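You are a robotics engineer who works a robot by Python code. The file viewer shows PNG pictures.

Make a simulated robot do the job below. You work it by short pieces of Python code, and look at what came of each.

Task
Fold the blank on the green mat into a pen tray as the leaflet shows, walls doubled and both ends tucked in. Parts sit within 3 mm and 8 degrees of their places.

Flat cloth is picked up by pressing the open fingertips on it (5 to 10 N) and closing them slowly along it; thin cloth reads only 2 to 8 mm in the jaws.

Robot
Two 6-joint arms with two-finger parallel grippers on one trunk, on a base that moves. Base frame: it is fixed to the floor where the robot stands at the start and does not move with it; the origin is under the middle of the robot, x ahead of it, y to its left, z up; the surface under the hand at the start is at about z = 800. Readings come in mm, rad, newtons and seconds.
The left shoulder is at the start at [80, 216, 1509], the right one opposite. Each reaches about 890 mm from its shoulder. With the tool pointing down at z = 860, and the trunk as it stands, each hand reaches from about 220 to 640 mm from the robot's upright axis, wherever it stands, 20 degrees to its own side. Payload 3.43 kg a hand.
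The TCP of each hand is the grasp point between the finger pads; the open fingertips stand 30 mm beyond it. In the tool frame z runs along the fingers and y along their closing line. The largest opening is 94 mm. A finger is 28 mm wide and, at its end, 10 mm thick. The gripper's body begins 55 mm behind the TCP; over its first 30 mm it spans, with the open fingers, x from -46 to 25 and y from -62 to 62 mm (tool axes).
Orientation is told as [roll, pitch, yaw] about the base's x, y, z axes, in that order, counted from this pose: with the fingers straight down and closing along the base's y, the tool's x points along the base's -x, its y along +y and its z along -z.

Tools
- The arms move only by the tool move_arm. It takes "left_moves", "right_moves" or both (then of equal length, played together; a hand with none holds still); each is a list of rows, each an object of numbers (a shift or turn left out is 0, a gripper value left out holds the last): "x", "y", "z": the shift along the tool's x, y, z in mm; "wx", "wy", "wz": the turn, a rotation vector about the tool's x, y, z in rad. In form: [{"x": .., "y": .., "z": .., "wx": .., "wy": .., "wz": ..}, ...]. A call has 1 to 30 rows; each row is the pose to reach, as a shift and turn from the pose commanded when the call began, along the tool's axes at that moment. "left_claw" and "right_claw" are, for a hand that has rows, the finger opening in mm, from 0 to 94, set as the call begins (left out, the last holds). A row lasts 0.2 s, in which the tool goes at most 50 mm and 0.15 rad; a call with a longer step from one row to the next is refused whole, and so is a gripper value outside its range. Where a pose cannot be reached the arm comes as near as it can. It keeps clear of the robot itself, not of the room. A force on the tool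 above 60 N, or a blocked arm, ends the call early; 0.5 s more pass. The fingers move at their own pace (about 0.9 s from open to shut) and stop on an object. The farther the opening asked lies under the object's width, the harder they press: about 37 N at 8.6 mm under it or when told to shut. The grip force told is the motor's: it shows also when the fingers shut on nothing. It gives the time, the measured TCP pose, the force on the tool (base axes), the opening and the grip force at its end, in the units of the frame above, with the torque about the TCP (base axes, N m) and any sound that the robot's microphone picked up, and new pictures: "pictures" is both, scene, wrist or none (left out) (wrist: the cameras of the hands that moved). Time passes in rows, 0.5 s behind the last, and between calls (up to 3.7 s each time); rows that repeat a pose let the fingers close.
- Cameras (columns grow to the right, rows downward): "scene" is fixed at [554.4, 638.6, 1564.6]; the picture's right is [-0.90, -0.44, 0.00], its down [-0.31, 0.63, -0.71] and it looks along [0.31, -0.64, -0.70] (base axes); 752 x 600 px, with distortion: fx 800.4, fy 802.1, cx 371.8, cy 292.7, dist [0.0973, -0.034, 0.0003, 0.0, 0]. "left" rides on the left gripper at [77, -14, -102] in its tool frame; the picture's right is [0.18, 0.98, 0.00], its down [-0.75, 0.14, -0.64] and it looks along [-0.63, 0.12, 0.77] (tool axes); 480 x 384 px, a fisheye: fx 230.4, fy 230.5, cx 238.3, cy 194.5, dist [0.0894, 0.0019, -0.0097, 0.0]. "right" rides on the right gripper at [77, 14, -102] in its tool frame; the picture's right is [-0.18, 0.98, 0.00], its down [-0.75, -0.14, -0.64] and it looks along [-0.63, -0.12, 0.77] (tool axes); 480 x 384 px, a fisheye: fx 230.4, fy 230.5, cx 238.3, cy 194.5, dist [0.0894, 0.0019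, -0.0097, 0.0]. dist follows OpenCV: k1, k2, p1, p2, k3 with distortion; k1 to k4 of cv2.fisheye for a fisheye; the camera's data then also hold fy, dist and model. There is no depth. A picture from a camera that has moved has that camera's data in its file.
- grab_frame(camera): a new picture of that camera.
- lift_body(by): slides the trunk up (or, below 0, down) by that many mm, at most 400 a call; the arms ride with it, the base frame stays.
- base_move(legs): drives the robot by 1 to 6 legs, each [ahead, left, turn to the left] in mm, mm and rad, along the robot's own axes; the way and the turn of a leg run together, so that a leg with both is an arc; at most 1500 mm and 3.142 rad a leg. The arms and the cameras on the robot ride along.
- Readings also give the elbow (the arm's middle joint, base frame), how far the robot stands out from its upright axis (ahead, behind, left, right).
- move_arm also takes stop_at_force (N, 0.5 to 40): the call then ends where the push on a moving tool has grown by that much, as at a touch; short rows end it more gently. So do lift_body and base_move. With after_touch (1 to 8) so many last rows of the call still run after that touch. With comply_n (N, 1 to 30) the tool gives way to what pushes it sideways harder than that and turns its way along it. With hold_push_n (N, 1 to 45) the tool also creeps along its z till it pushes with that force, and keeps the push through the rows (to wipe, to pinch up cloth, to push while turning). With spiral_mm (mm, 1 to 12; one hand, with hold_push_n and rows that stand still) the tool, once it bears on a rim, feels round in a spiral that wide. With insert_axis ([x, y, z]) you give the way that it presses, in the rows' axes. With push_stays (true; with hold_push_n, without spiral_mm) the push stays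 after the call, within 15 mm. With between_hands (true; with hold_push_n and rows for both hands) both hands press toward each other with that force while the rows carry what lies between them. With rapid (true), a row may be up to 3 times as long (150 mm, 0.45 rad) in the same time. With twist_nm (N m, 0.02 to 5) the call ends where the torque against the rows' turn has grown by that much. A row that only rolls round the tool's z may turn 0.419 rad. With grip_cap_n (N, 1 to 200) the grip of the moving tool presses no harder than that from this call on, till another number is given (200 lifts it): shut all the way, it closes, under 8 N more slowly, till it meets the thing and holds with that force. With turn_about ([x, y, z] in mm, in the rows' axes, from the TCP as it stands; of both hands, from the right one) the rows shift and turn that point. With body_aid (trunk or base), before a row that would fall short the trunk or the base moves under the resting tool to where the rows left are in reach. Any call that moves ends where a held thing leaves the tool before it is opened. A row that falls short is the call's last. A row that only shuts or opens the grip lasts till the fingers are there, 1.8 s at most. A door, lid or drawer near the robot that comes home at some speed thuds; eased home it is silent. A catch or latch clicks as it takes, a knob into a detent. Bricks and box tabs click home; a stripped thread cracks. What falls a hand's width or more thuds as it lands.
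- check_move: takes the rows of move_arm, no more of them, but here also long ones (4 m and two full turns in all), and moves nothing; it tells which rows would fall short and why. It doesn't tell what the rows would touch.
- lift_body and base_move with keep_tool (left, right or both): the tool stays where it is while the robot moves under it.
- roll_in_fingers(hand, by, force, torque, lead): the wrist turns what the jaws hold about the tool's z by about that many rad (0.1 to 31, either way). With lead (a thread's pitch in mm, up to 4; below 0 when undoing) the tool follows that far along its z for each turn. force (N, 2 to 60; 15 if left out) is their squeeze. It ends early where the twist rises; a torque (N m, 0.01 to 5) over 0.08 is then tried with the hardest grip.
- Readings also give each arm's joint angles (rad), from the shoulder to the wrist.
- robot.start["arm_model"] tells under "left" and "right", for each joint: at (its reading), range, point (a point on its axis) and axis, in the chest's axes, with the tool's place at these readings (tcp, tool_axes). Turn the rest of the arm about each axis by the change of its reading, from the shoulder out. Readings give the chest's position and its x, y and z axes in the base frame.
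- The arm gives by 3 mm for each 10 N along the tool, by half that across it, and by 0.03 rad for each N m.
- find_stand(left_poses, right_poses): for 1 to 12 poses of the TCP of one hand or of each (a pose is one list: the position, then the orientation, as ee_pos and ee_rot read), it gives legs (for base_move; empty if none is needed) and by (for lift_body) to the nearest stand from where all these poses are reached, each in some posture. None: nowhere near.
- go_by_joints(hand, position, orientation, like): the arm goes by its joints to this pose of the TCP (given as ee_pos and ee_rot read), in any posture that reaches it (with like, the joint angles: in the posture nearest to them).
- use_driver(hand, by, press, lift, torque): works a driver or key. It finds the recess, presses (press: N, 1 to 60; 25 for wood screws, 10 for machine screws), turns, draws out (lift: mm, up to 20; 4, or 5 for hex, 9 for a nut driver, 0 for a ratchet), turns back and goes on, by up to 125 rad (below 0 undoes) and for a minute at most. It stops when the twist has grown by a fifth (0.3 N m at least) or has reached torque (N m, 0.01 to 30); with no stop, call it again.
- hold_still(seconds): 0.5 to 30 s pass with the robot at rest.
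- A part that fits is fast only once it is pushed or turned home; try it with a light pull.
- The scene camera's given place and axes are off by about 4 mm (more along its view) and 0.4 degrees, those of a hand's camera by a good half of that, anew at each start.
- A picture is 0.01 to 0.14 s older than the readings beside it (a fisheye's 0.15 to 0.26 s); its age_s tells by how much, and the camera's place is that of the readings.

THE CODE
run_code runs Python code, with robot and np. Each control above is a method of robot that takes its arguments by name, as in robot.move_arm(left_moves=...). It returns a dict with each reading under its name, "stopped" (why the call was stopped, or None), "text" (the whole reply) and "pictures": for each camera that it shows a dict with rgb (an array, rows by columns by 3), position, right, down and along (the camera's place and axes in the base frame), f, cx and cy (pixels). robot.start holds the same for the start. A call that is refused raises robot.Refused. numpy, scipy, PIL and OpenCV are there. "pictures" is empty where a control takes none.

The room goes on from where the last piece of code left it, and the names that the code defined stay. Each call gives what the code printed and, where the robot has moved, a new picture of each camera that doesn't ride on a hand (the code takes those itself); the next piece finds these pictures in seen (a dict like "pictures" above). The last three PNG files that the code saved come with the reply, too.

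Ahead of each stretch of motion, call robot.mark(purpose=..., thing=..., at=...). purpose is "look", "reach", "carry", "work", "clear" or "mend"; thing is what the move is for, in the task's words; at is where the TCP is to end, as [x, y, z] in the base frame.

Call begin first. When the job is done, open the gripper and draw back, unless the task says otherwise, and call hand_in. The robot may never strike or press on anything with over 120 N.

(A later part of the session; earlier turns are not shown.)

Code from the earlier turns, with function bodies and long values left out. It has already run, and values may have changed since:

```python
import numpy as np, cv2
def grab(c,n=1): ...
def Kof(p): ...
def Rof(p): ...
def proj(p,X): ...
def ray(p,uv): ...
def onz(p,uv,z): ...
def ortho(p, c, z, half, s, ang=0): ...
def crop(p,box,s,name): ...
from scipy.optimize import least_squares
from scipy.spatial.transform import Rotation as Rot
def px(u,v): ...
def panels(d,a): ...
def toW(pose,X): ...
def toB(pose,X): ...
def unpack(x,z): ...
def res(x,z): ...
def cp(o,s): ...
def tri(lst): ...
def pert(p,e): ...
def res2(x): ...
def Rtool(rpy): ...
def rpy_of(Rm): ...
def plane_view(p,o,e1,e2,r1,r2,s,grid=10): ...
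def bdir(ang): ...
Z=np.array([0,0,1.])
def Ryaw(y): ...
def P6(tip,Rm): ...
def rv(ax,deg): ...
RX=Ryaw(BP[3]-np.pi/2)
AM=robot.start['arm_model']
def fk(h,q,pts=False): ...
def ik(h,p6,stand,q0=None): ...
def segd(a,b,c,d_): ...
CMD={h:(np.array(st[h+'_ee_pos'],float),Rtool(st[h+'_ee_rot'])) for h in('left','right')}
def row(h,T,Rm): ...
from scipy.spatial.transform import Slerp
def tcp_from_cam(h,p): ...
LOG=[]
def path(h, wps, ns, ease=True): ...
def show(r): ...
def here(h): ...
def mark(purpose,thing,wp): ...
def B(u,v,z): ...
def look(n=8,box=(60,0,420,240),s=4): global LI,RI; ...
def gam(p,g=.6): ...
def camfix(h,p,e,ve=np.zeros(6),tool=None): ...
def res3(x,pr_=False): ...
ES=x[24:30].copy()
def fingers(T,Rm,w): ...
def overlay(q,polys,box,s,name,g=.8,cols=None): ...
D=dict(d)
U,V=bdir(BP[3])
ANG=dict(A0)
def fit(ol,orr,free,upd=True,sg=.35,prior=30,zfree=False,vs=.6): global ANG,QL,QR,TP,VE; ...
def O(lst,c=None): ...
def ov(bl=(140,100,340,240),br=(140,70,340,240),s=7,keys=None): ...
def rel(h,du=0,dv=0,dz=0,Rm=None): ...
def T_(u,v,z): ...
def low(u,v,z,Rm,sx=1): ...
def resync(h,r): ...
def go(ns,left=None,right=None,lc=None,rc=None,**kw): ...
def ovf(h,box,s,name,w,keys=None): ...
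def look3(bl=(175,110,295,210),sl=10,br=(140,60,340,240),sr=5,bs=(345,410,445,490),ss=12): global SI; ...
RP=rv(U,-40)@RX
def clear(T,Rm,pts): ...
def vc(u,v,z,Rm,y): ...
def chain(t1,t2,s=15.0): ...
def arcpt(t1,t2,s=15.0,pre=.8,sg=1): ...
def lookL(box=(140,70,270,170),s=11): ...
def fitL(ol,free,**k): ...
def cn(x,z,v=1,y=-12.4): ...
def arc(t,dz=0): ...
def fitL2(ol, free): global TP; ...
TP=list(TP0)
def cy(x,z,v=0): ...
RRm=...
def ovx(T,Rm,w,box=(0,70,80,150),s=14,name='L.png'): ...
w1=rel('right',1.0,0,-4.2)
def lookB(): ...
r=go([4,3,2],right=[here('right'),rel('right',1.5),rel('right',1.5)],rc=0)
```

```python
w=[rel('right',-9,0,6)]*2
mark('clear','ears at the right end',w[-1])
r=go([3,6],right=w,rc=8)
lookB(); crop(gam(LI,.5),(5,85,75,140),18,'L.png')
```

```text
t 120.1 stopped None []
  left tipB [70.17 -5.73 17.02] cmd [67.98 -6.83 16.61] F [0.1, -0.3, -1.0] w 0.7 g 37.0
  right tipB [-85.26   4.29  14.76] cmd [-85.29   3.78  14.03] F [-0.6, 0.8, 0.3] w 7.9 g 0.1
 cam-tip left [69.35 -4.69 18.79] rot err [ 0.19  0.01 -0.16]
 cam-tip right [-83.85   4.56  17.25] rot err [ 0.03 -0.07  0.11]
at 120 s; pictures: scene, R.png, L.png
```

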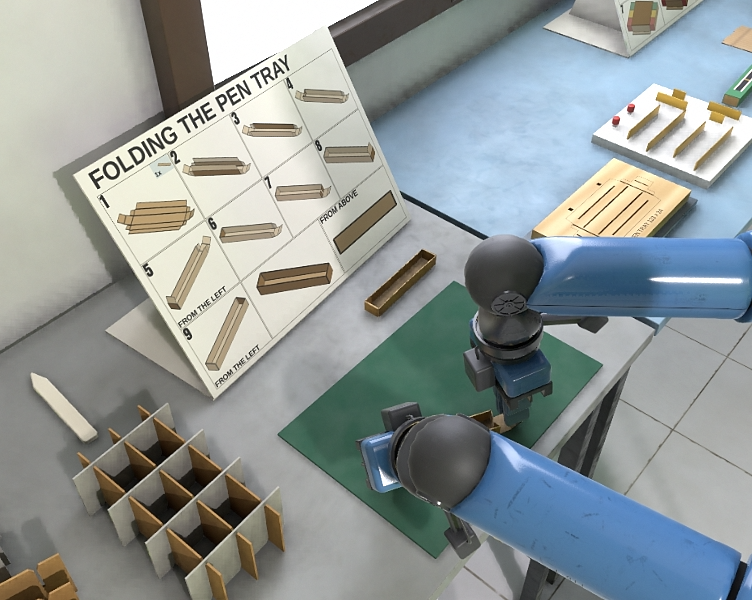

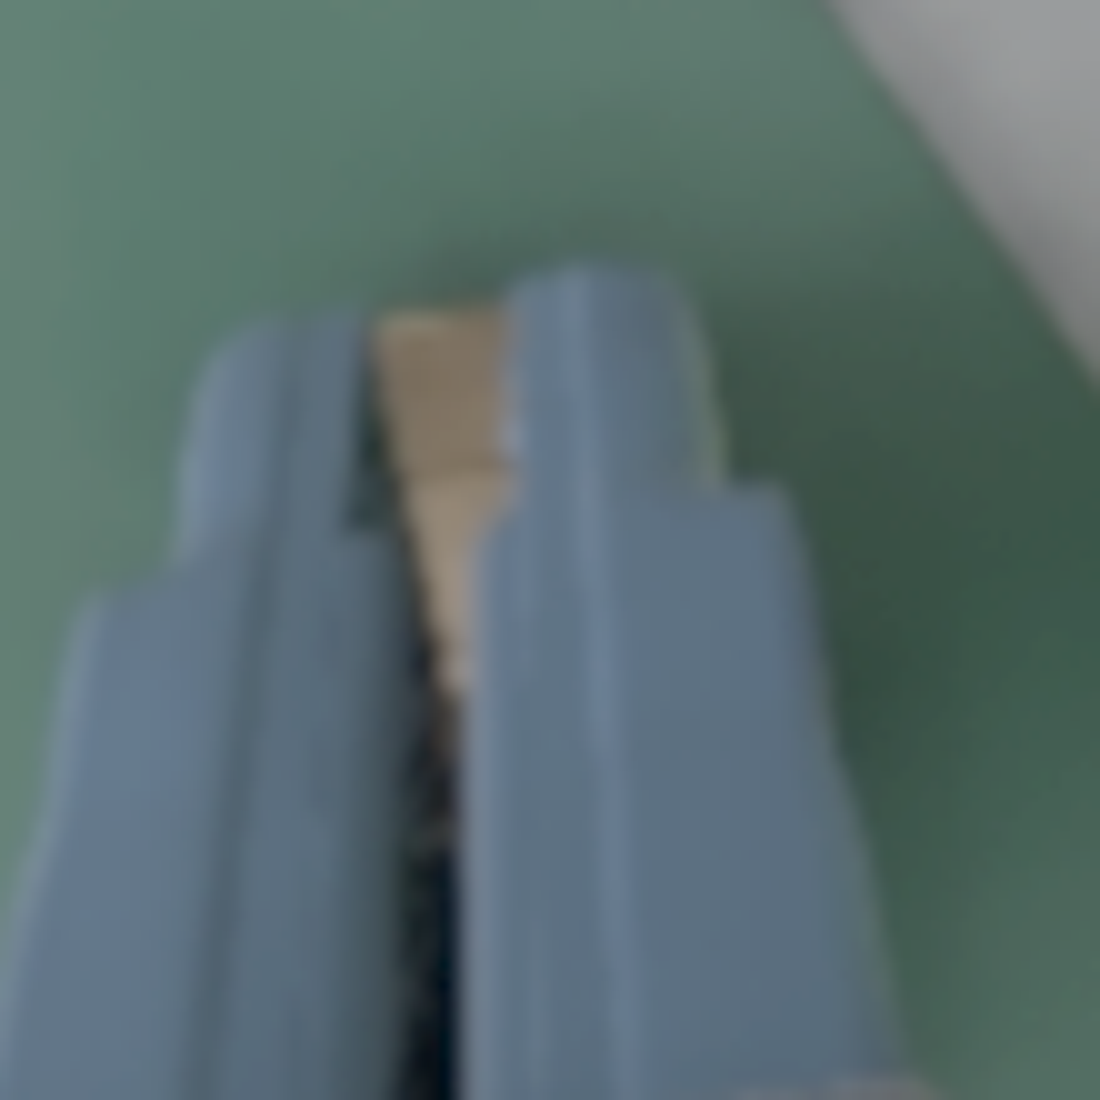

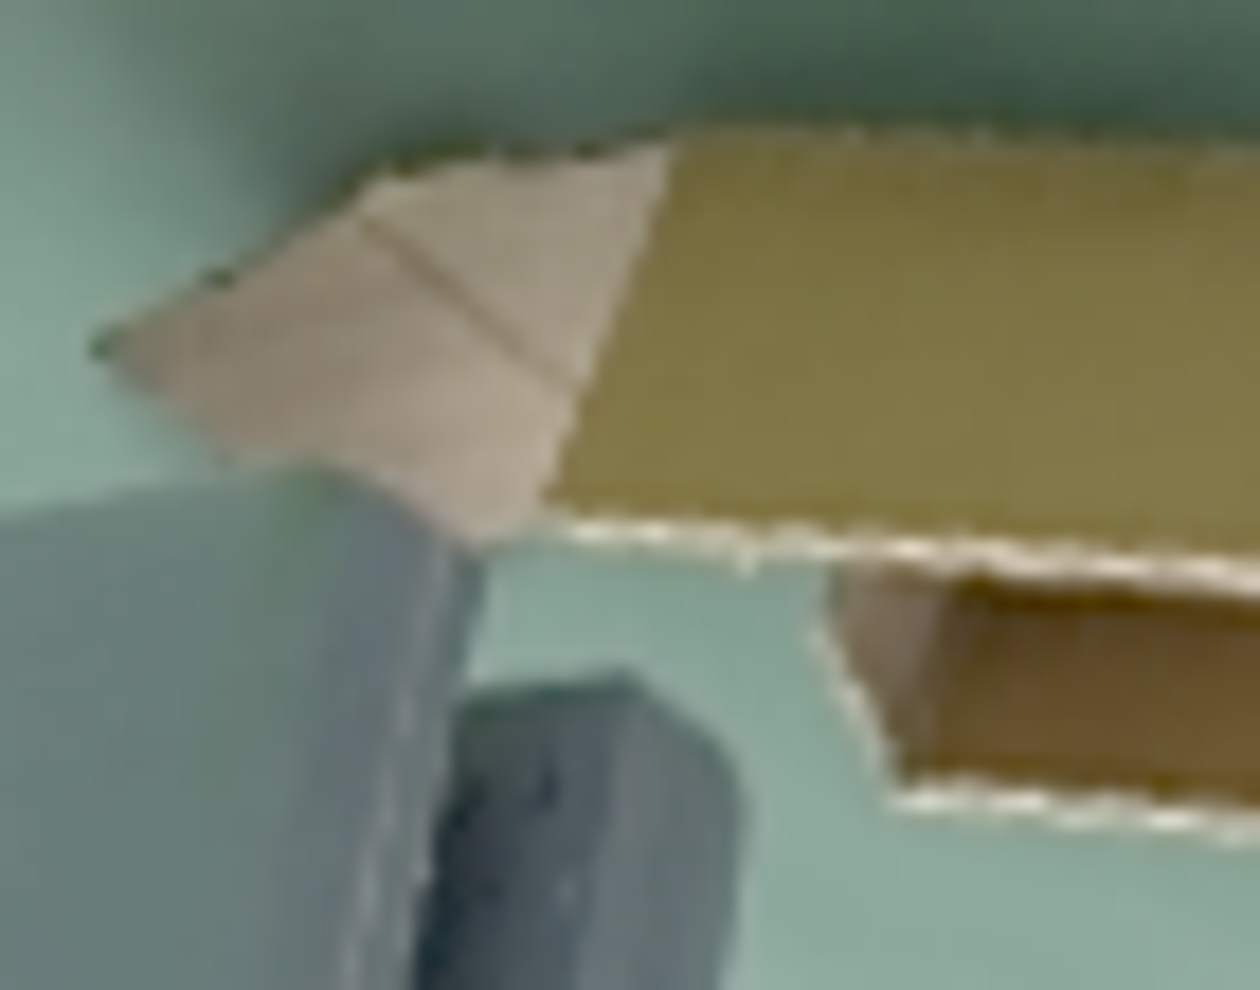

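```python
cl=cp((5,85),18)
ol=O([('floor',2,678,128),('wB',2,378,170),('iB',2,98,350),('wN',2,530,520),('eNB',2,748,570),('eFB',2,818,630),('wF',2,890,803),('iN',(0,1),1250,580),('iF',(0,1),1250,830),('floor',(2,3),1250,142)],cl)
crop(gam(LI,.6),(160,70,290,180),10,'S.png')
olA=O([('floor',3,868,450),('iN',(0,1),10,568),('iF',(0,1),10,715),('iF',(0,1),540,786)],cp((160,70),10))
ANG.update(eNB=1.7,eFB=1.7)
TP2=list(TP)
out=fit(ol+olA[:1],[],['wB','iB','wN','wF','eNB','eFB'],vs=1.0)
ovx(out['right'],RRm,7.9,(5,85,75,140),18)
```

```text
off left floor (2, 3) [-1.27]
tray [715.73 128.38 804.3 ] inB [3.69 4.06 0.  ] yaw 46.54 {'wB': (3.8, 1.1), 'iB': (25.1, 2.5), 'wN': (88.7, 1.4), 'wF': (91.3, 1.2), 'eNB': (110.9, 4.3), 'eFB': (96.8, 2.3)}
  left tip in tray [65.69 -8.47 16.9 ] cmd [ 64.33 -10.61  16.61] dv [ 0.    0.   -1.88]
  right tip in tray [-87.54   0.13  17.25] cmd [-88.98  -0.65  14.03] dv [ 0.  0. -0.]
pad tip corners [[-101.4, 4.1, 19.7], [-73.8, 4.1, 14.8]] [[-101.4, -3.8, 19.7], [-73.8, -3.8, 14.8]]
at 120 s; pictures: S.png, L.png
```

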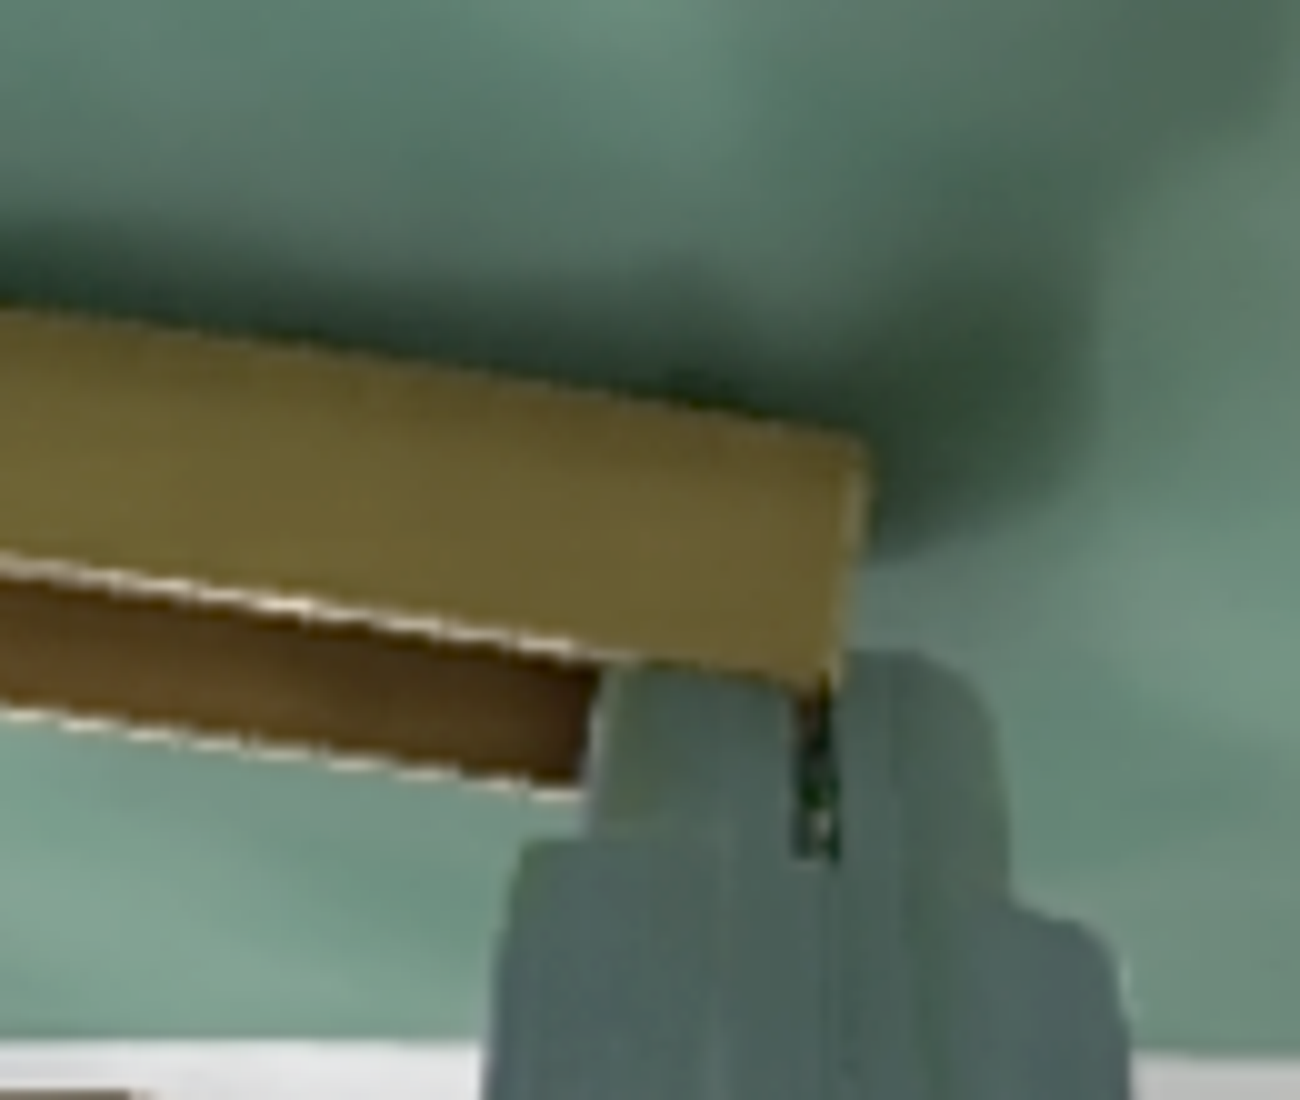

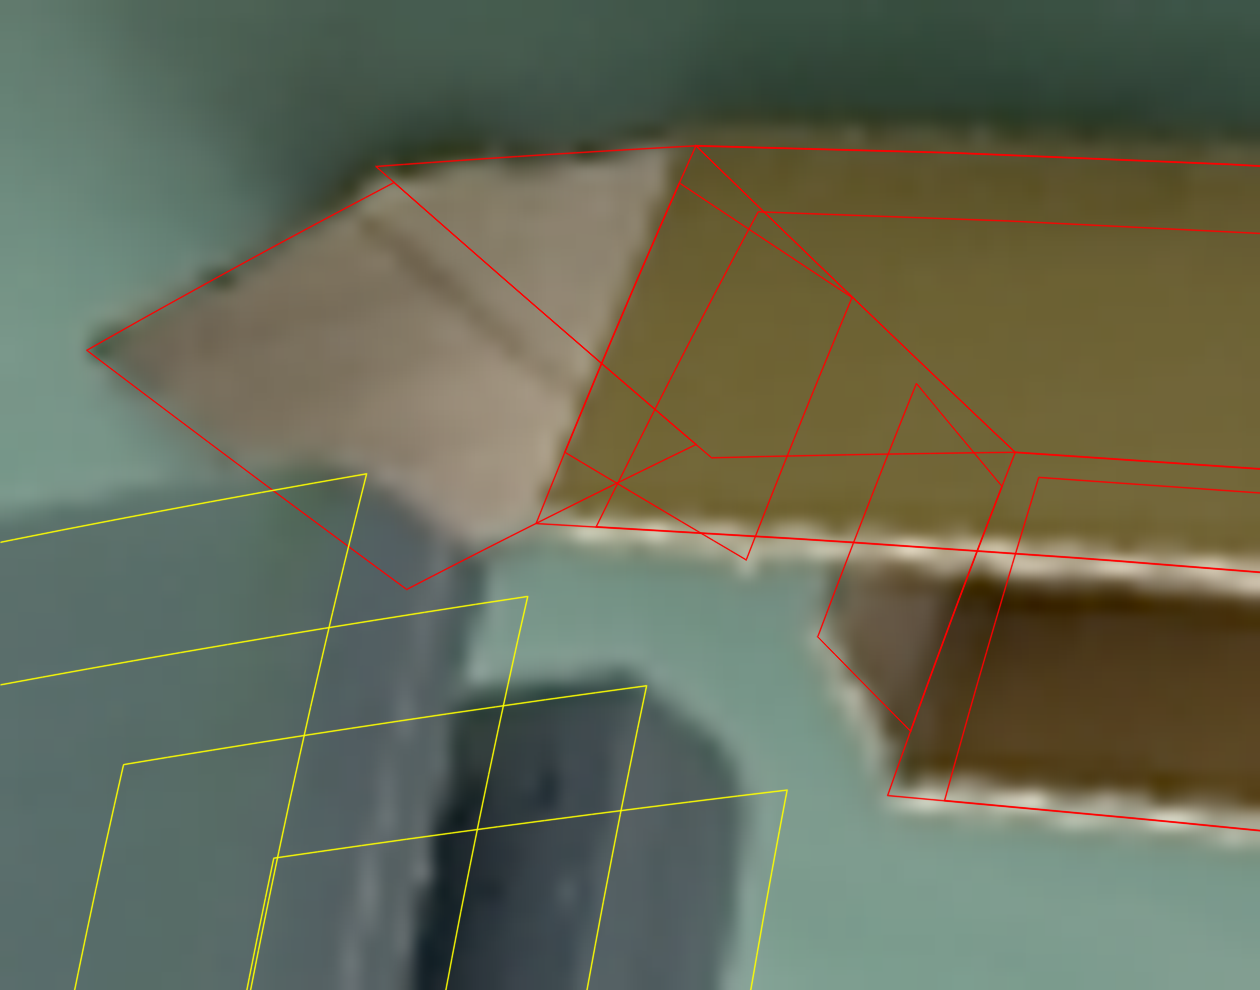

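```python
print([j['range'] for j in robot.start['arm_model']['right']['joints']] if 'joints' in robot.start['arm_model']['right'] else robot.start['arm_model']['right'])
def pb(x,z,Rm,sx,v=1,y=14):
    # inner finger's back corner at u=-(66.6+x)
    return (T_(-66.6-x-y,v,z)-sx*14*Rm[:,0],Rm)
opts={'RP':(RP,1,RX),'Fm':(rv(U,40)@RX,-1,RX),'Fp':(rv(U,40)@rv(Z,180)@RX,1,rv(Z,180)@RX)}
for k,(Rm,sx,Rv) in opts.items():
    ws=[(T_(-115,0,30),Rv),pb(32,-1,Rm,sx),pb(16,-1,Rm,sx),pb(0,17,Rm,sx),pb(-18,12,Rm,sx),pb(-14,7,Rm,sx)]
    print(k,robot.check_move(right_moves=[row('right',t-30*R_[:,2],R_) for t,R_ in ws])['text'][:700])
print(LOG[-1]['chest position'],LOG[-2]['chest position'],LOG[-1]['right_joint angles'])
```

```text
{'at': [-0.07016, 0.30421, 0.0, 1.52175, 0.0, -1.82614, 0.07016], 'range': [[-1.8675, 1.8675], [-1.15192, 2.16421], [0.0, 0.0], [0.03491, 2.56563], [-2.86234, 2.86234], [-2.00713, 2.00713], [-3.00197, 3.00197]], 'point': [[79.6, -215.7, 102.1], [79.6, -215.7, 0.2], [112.2, -213.4, -103.5], [223.3, -205.6, -334.4], [330.7, -198.1, -344.6], [539.1, -183.4, -290.0], [539.1, -183.4, -360.0]], 'axis': [[0.0002, 0.0, -1.0], [0.07, -0.9975, 0.0], [0.0, 0.0, 0.0], [0.07, -0.9975, 0.0], [0.9652, 0.0677, 0.2527], [0.07, -0.9975, 0.0], [0.0002, 0.0, -1.0]], 'slides': [False, False, False, False, False, False, False], 'tcp': [539.1, -183.4, -495.0], 'tool_axes': [[-1.0, 0.0, -0.0002], [0.0, 1.0, 0.0], [0.0002, 0.0, -1.0]]}
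RP every row is in reach
Fm every row is in reach
Fp every row is in reach
[238.0, 121.6, 1419.1] [238.0, 121.6, 1419.1] [-0.658, 0.286, 0.0, 1.307, -0.065, -1.756, -0.363]
at 121 s; pictures: scene
```

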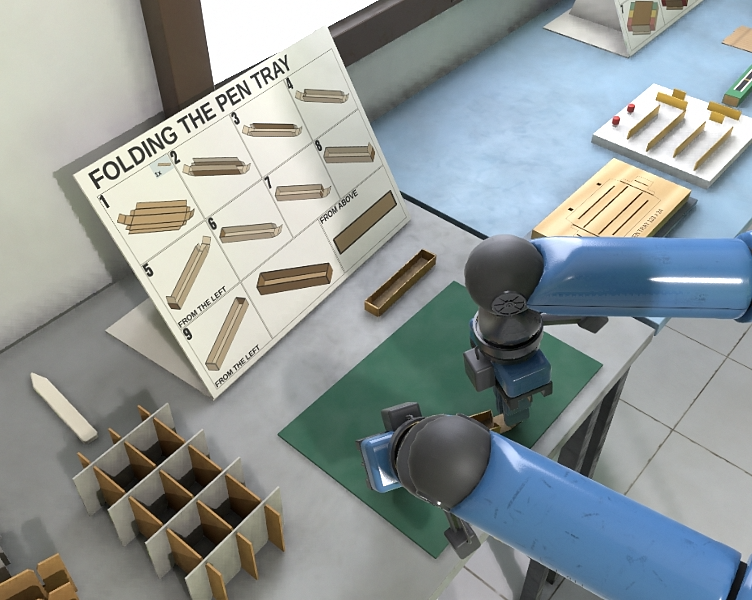

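```python
SI=pert(grab('scene',2),ES)
def unproj(q,uv,z):
    s=least_squares(lambda p:proj(q,np.array([p[0],p[1],z]))-np.array(uv),[800,0]); return np.array([*s.x,z])
obs=[]
for n,uv,z in [('sample',(365,303),819),('sample',(378,310),819),('sample',(437,256),819),('sample',(423,249),819),('leaflet',(214,398),803),('leaflet',(410,222),803)]:
    p=unproj(SI,uv,z); obs.append(p); print(n,p.round(),toB(TP,p).round())
obs=list(np.linspace(obs[1],obs[2],15))+list(np.linspace(obs[4],obs[5],30))
RXf=rv(Z,180)@RX; RQ=rv(U,40)@RXf
for a in [(32,-1),(16,-1),(-14,7)]:
    t,R_=pb(*a,RQ,1,v=-1); T=t-30*R_[:,2]
    print(clear(T,R_,obs), ik('right',list(T)+list(rpy_of(R_)),(238.5,122.5,-.203,-90)))
```

```text
sample [885. -21. 819.] [   8. -226.   15.]
sample [864. -17. 819.] [  -4. -208.   15.]
sample [ 836. -148.  819.] [-118. -277.   15.]
sample [ 859. -153.  819.] [-106. -298.   15.]
leaflet [983. 186. 803.] [ 226. -154.   -1.]
leaflet [ 907. -217.  803.] [-119. -377.   -1.]
{'fing': 178, 'body': 143, 'cam': 77, 'wrist': 133} (array([-0.16,  0.73,  0.  ,  0.03,  0.73, -1.44,  3.  ]), np.float64(137.05666328970992), array([[ 272.98, -104.82, 1521.1 ],
       [ 272.98, -104.82, 1419.2 ],
       [ 345.42, -108.08, 1338.19],
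       [ 541.86, -116.93, 1173.72],
       [ 585.35, -118.93, 1074.72],
       [ 734.69, -125.64,  918.89],
       [ 705.99,  -77.79,  876.62]]))
{'fing': 172, 'body': 139, 'cam': 70, 'wrist': 127} (array([-0.18,  0.74,  0.  ,  0.03,  0.76, -1.41,  3.  ]), np.float64(138.86306005119917), array([[ 272.98, -104.82, 1521.1 ],
       [ 272.98, -104.82, 1419.2 ],
       [ 346.04, -106.44, 1338.69],
       [ 543.76, -110.86, 1175.59],
       [ 587.97, -111.88, 1076.9 ],
       [ 738.49, -115.22,  922.11],
       [ 711.44,  -66.86,  879.34]]))
{'fing': 166, 'body': 141, 'cam': 62, 'wrist': 126} (array([-0.22,  0.76,  0.  ,  0.03,  0.81, -1.38,  3.  ]), np.float64(144.65218600686674), array([[ 272.98, -104.82, 1521.1 ],
       [ 272.98, -104.82, 1419.2 ],
       [ 347.83, -103.44, 1340.36],
       [ 549.19,  -99.76, 1181.74],
       [ 595.61,  -98.95, 1084.07],
       [ 749.59,  -96.11,  932.71],
       [ 724.79,  -46.86,  889.59]]))
at 121 s; pictures: none, as the robot has not moved
```

```python
def ik2(h,T,Rm,q0,stand=(238.5,122.5,-.203,-90)):
    Rb=rv(Z,np.degrees(stand[2])); o=np.array([stand[0],stand[1],1509+stand[3]])
    T=Rb.T@(T-o); Rt=Rb.T@Rm; idx=[0,1,3,4,5,6]; rg=np.array(AM[h]['range'])[idx]
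    def f(x):
        q=np.zeros(7); q[idx]=x; a,b=fk(h,q); return np.r_[a-T,200*Rot.from_matrix(b@Rt.T).as_rotvec()]
    s=least_squares(f,np.clip(np.array(q0)[idx],rg[:,0]+1e-4,rg[:,1]-1e-4),bounds=(rg[:,0],rg[:,1])); q=np.zeros(7); q[idx]=s.x
    return q,np.linalg.norm(s.fun)
def qb(x,z,v=-1): return pb(x,z,RQ,1,v=v)
sl=Slerp([0,1],Rot.from_matrix([RRm,RQ]))
print(np.degrees(Rot.from_matrix(RRm.T@RQ).magnitude()))
w=[((T_(-104,3,34)),sl(.35).as_matrix()),(T_(-116,8,26),sl(.85).as_matrix()),qb(35,6),qb(35,6)]
ns=[5,7,3,2]
q=LOG[-1]['right_joint angles']
pts=toW(TP,np.concatenate([np.linspace(v[i],v[(i+1)%4],6) for v in panels(D,ANG).values() for i in range(4)]))
for T,R_ in path('right',w+[qb(16,-1),qb(-14,7)],ns+[1,1]):
    q,e=ik2('right',T,R_,q); print(q.round(2),round(e,1),clear(T,R_,pts)['fing'])
```

```text
100.2885851367625
[-0.63  0.25  0.    1.37 -0.02 -1.75 -0.5 ] 0.0 10
[-0.6   0.22  0.    1.42  0.03 -1.75 -0.63] 0.0 12
[-0.57  0.2   0.    1.46  0.08 -1.75 -0.76] 0.0 14
[-0.54  0.19  0.    1.49  0.13 -1.76 -0.89] 0.0 16
[-0.51  0.18  0.    1.51  0.19 -1.77 -1.01] 0.0 18
[-0.47  0.17  0.    1.5   0.24 -1.77 -1.15] 0.0 17
[-0.44  0.18  0.    1.48  0.29 -1.77 -1.28] 0.0 17
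[-0.41  0.19  0.    1.45  0.34 -1.78 -1.42] 0.0 16
[-0.39  0.2   0.    1.41  0.39 -1.79 -1.55] 0.0 14
[-0.37  0.22  0.    1.36  0.43 -1.81 -1.68] 0.0 11
[-0.35  0.24  0.    1.31  0.47 -1.82 -1.82] 0.0 9
[-0.33  0.27  0.    1.24  0.5  -1.84 -1.95] 0.0 8
[-0.32  0.3   0.    1.18  0.51 -1.84 -2.05] 0.0 4
[-0.32  0.33  0.    1.1   0.53 -1.84 -2.15] 0.0 1
[-0.32  0.36  0.    1.02  0.53 -1.84 -2.25] 0.0 0
[-0.32  0.36  0.    1.02  0.53 -1.84 -2.25] 0.0 0
[-0.32  0.36  0.    1.02  0.53 -1.84 -2.25] 0.0 0
[-0.34  0.43  0.    0.9   0.54 -1.78 -2.26] 0.0 0
[-0.38  0.52  0.    0.77  0.55 -1.73 -2.25] 0.0 0
at 121 s; pictures: none, as the robot has not moved
```

```python
w=[((T_(-104,3,33)),sl(.35).as_matrix()),(T_(-117,8,25),sl(.87).as_matrix()),qb(34,2),qb(32.5,-0.8),qb(32.5,-0.8)]
ns=[5,7,3,1,2]
mark('reach','right end wall',w[-1])
r=go(ns,left=[rel('left',0.5,0.5,-2)]*5,right=w)
print(r['left_mean force'],r['right_mean force'])
def lookQ():
    look(); crop(gam(LI,.55),(0,80,90,160),13,'L.png'); crop(gam(RI,.6),(150,70,290,180),9,'R.png')
lookQ()
```

```text
t 124.2 stopped None []
  left tipB [69.74 -6.33 16.36] cmd [68.48 -6.33 14.61] F [-0.9, -0.5, 2.6] w 0.7 g 37.0
  right tipB [-107.68   15.92    9.46] cmd [-109.39   14.26    8.2 ] F [-0.2, 1.3, 0.9] w 7.9 g 0.2
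[0.28, 0.07, 3.07] [0.05, -0.04, 0.19]
 cam-tip left [68.77 -4.42 17.71] rot err [-0.03 -0.19 -0.23]
 cam-tip right [-108.47   14.33   10.68] rot err [ 0.12 -0.17 -0.14]
at 124 s; pictures: scene, L.png, R.png
```

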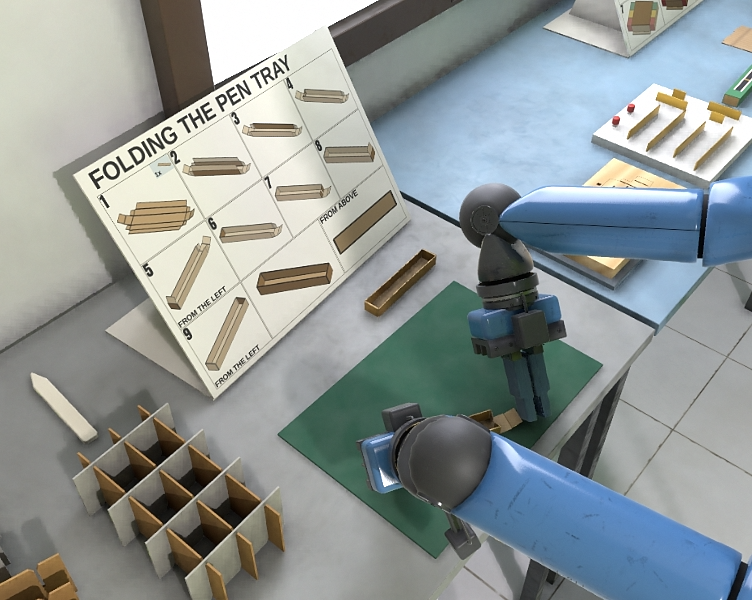

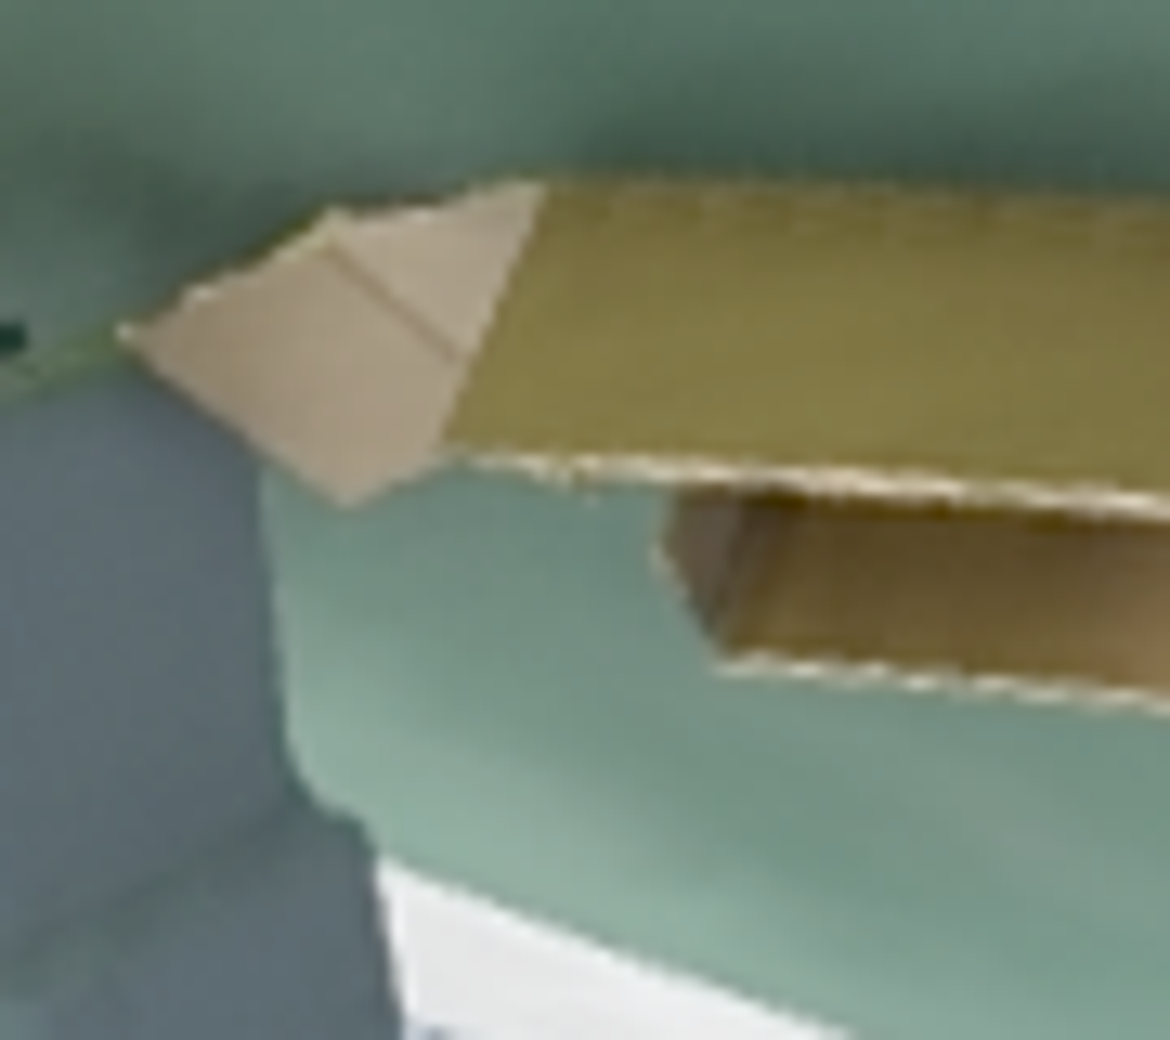

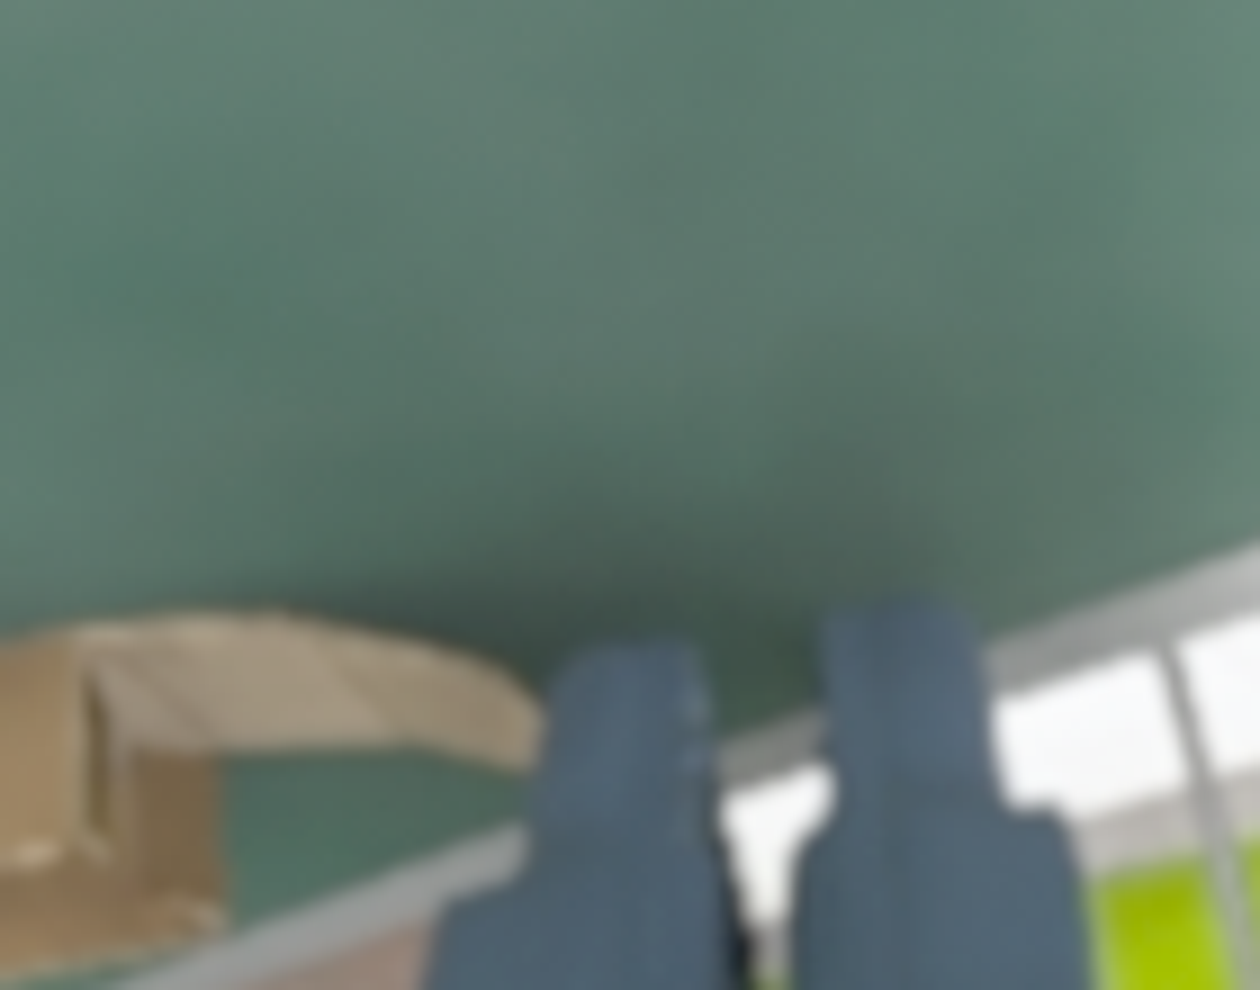

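```python
cl=cp((0,80),13); cr=cp((150,70),9)
OLfix=O([('floor',2,552,178),('wN',2,438,455),('wF',2,712,662),('eFB',2,655,545),('iN',(0,1),1160,503),('iF',(0,1),1160,703),('floor',(2,3),1160,195)],cl)+olA[:1]
ol=OLfix+O([('wB',2,330,210),('iB',2,120,328),('iB',3,345,507)],cl)
orr=O([('floor',1,78,632),('wB',3,272,612),('iB',3,485,662),('wB',2,405,748),('floor',2,218,752),('wF',2,80,848),('wN',2,228,930)],cr)
out=fit(ol,orr,['wB','iB','wN','wF','eFB'],vs=1.5)
ovx(out['right'],RQ,7.9,(0,80,90,160),13); ovf('right',(130,110,290,200),8,'R.png',7.9)
```

```text
off right wB 3 [1.51 0.19]
   off right wB 2 [-0.55 -1.82]
tray [714.59 129.36 804.29] inB [ 3.63  5.56 -0.  ] yaw 47.3 {'wB': (6.5, 0.8), 'iB': (18.0, 1.6), 'wN': (87.5, 1.1), 'wF': (88.9, 1.0), 'eFB': (97.7, 2.3)}
  left tip in tray [65.56 -9.89 16.32] cmd [ 64.74 -12.48  14.61] dv [-0.16  0.85 -1.39]
  right tip in tray [-112.53    9.09   13.11] cmd [-112.93    9.73    8.2 ] dv [ 0.16 -0.85  2.43]
pad tip corners [[-116.7, -1.7, 4.1], [-116.4, 19.8, 22.1]] [[-108.8, -1.7, 4.1], [-108.5, 19.7, 22.0]]
right pad tip corners [[-116.6, -1.6, 4.1], [-116.4, 19.8, 22.1]] [[-108.7, -1.7, 4.1], [-108.5, 19.7, 22.1]]
at 124 s; pictures: L.png, R.png
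```

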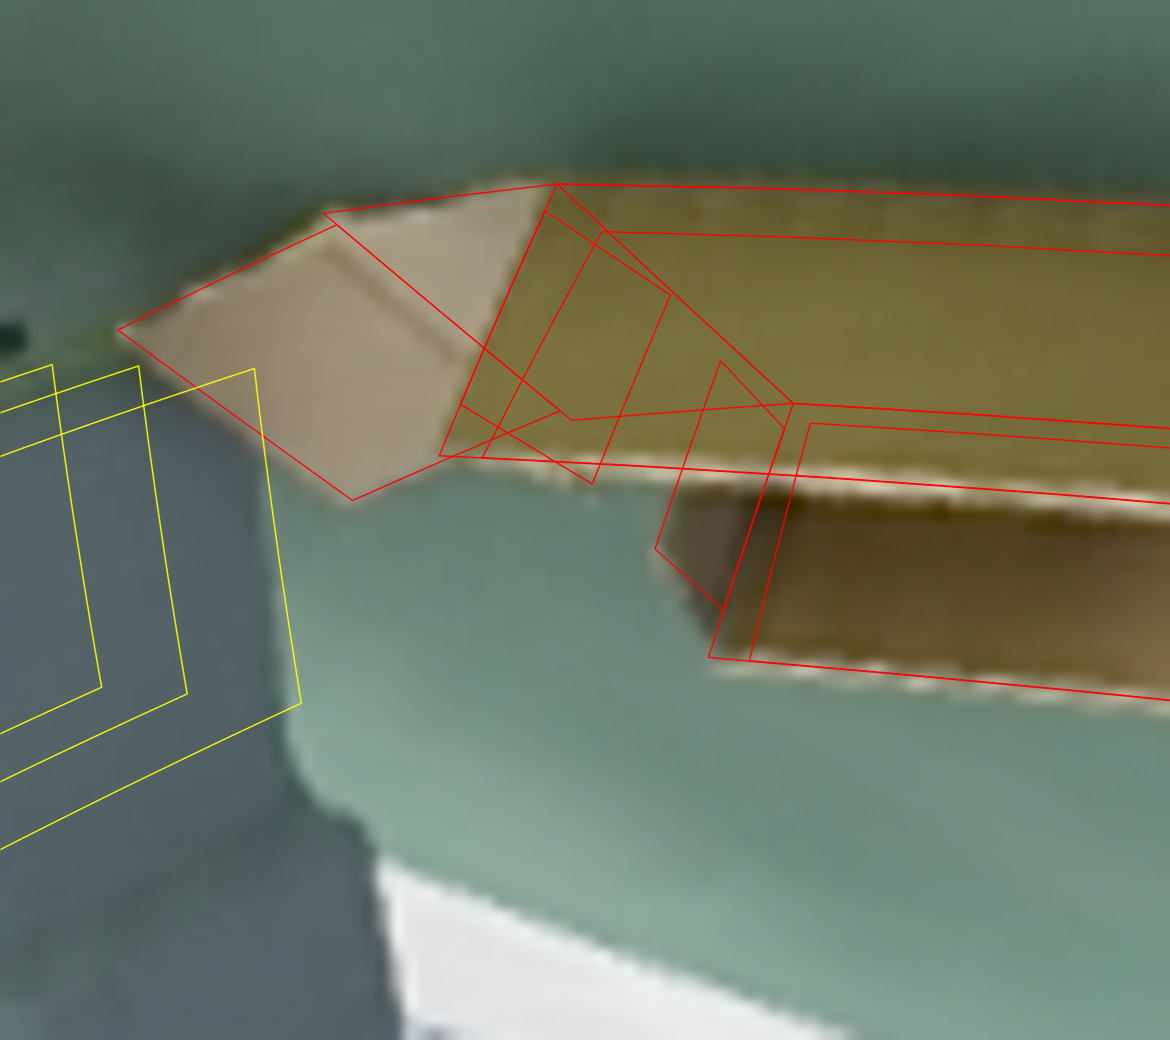

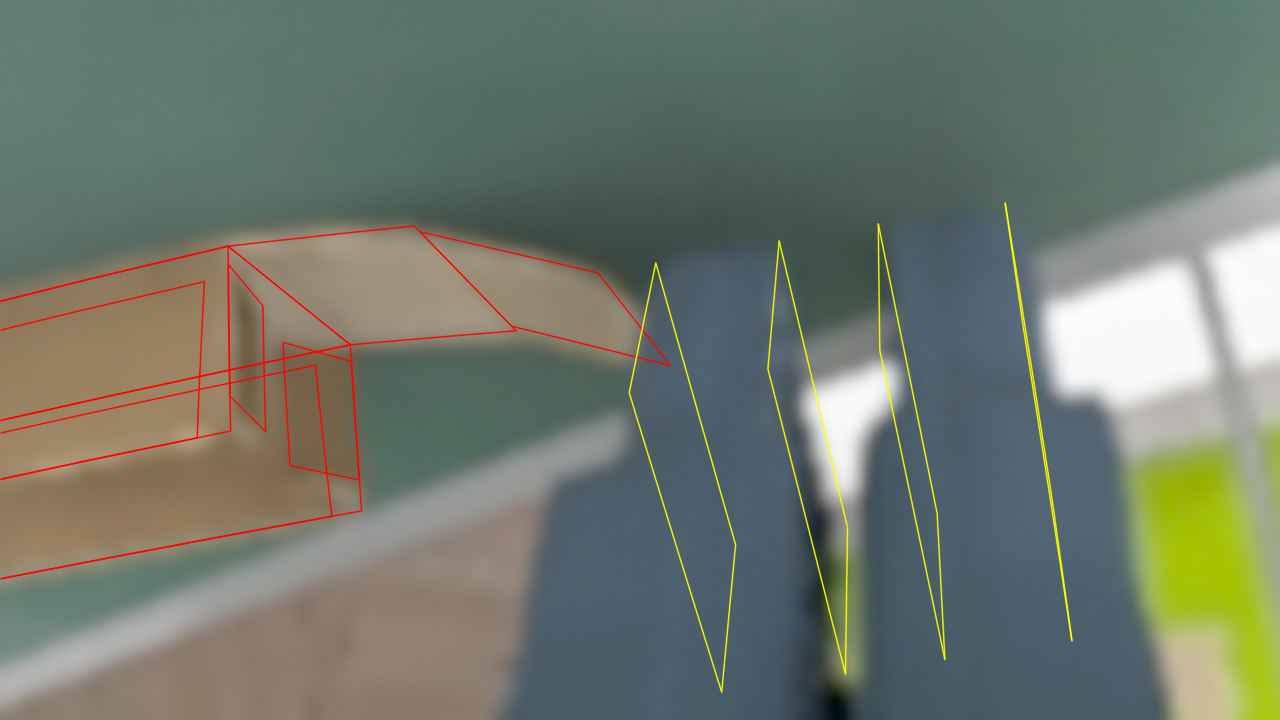

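```python
CMD['right']=(CMD['right'][0]+2.5*Z,RQ); TP3=list(TP)
w=[qb(30.5,-0.8),qb(27.5,1.3),qb(24,2.5),qb(16.5,2.0),qb(16.5,2.0)]
mark('work','right end wall',qb(0.2,11.5))
r=go([2,2,2,5,2],right=w)
print(r['left_mean force'],r['right_mean force'])
def lookQ(box=(160,100,290,200)):
    look(); crop(gam(LI,.55),(0,80,90,160),13,'L.png'); crop(gam(RI,.6),box,10,'R.png')
lookQ()
```

```text
t 126.9 stopped None []
  left tipB [69.87 -6.47 16.36] cmd [68.48 -6.33 14.61] F [-0.2, -0.3, 3.5] w 0.7 g 37.2
  right tipB [-92.85  14.68  11.26] cmd [-93.43  14.4   11.  ] F [-0.3, -0.4, -1.4] w 7.9 g 0.1
[0.22, 0.45, 3.39] [-0.31, -0.07, 0.34]
 cam-tip left [68.93 -4.49 17.73] rot err [-0.06 -0.19 -0.24]
 cam-tip right [-92.09  13.79  10.68] rot err [ 0.24 -0.08 -0.1 ]
at 127 s; pictures: scene, L.png, R.png
```

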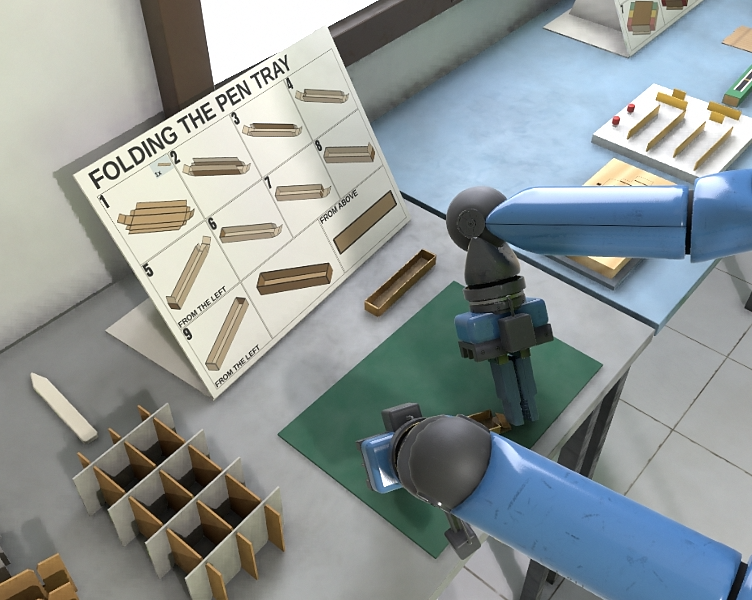

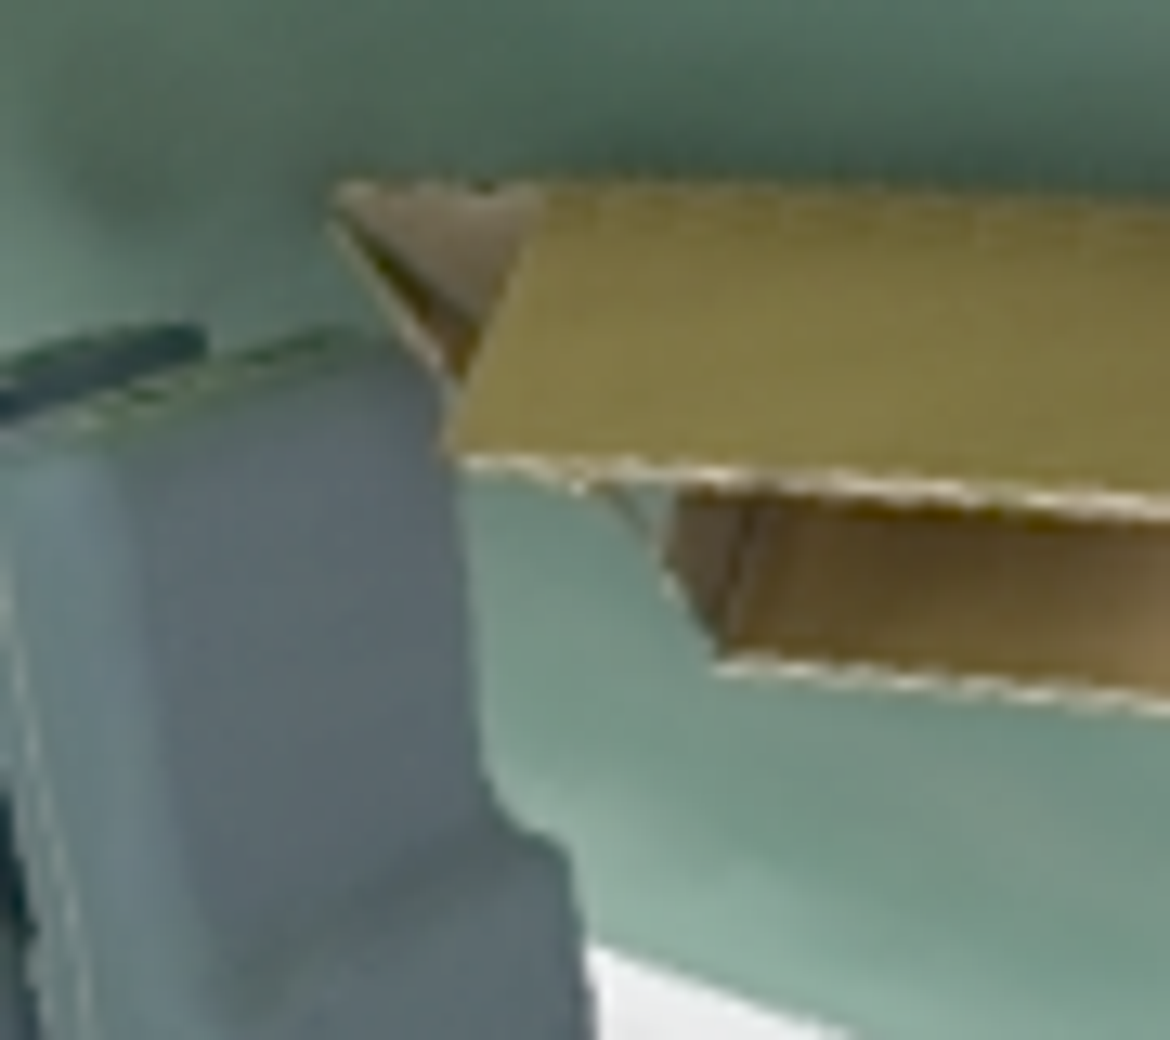

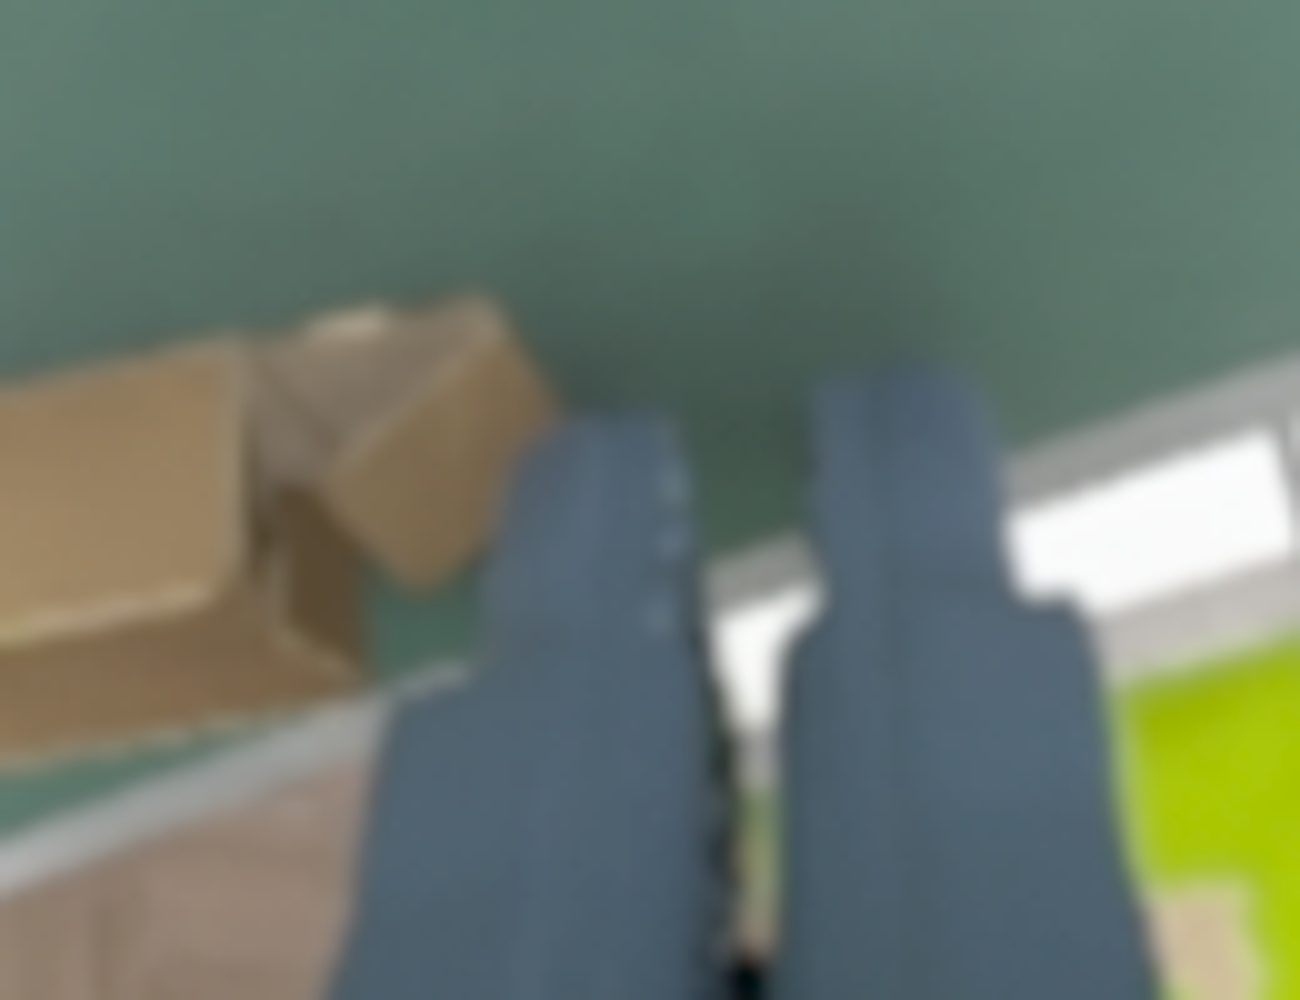

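```python
cr=cp((160,100),10)
OLfix=O([('floor',2,552,181),('wN',2,440,458),('wF',2,712,664),('iN',(0,1),1160,507),('iF',(0,1),1160,707),('floor',(2,3),1160,199)],cl)+olA[:1]
ol=OLfix+O([('wB',2,335,186),('iB',3,655,555)],cl)
orr=O([('floor',1,240,338),('wB',3,485,295),('iB',3,325,495),('iB',2,420,598),('wF',2,238,582),('wN',2,368,680),('iF',(0,1),10,632),('iN',(0,1),10,768),('floor',(0,1),10,388),('eNB',2,285,635)],cr)
ANG['iB']=2.1
out=fit(ol,orr,['wB','iB','wN','wF','eNB'],vs=1.5)
ovx(out['right'],RQ,7.9,(0,80,90,160),13); ovf('right',(160,100,290,200),10,'R.png',7.9)
```

```text
off right wN 2 [0.67 1.49]
tray [715.51 127.78 804.29] inB [ 3.1  3.8 -0. ] yaw 46.95 {'wB': (0.5, 0.6), 'iB': (137.7, 0.8), 'wN': (88.5, 0.9), 'wF': (87.1, 1.2), 'eNB': (114.4, 2.4)}
  left tip in tray [65.64 -9.18 16.37] cmd [ 65.35 -10.33  14.61] dv [ 0.4  -0.58 -1.36]
  right tip in tray [-95.01  10.98  12.57] cmd [-96.51  10.89  11.  ] dv [-0.4   0.59  1.89]
pad tip corners [[-99.1, 0.2, 3.5], [-99.0, 21.7, 21.5]] [[-91.2, 0.2, 3.5], [-91.1, 21.7, 21.5]]
right pad tip corners [[-99.0, 0.3, 3.5], [-98.9, 21.7, 21.6]] [[-91.1, 0.2, 3.6], [-91.0, 21.7, 21.6]]
at 127 s; pictures: L.png, R.png
```

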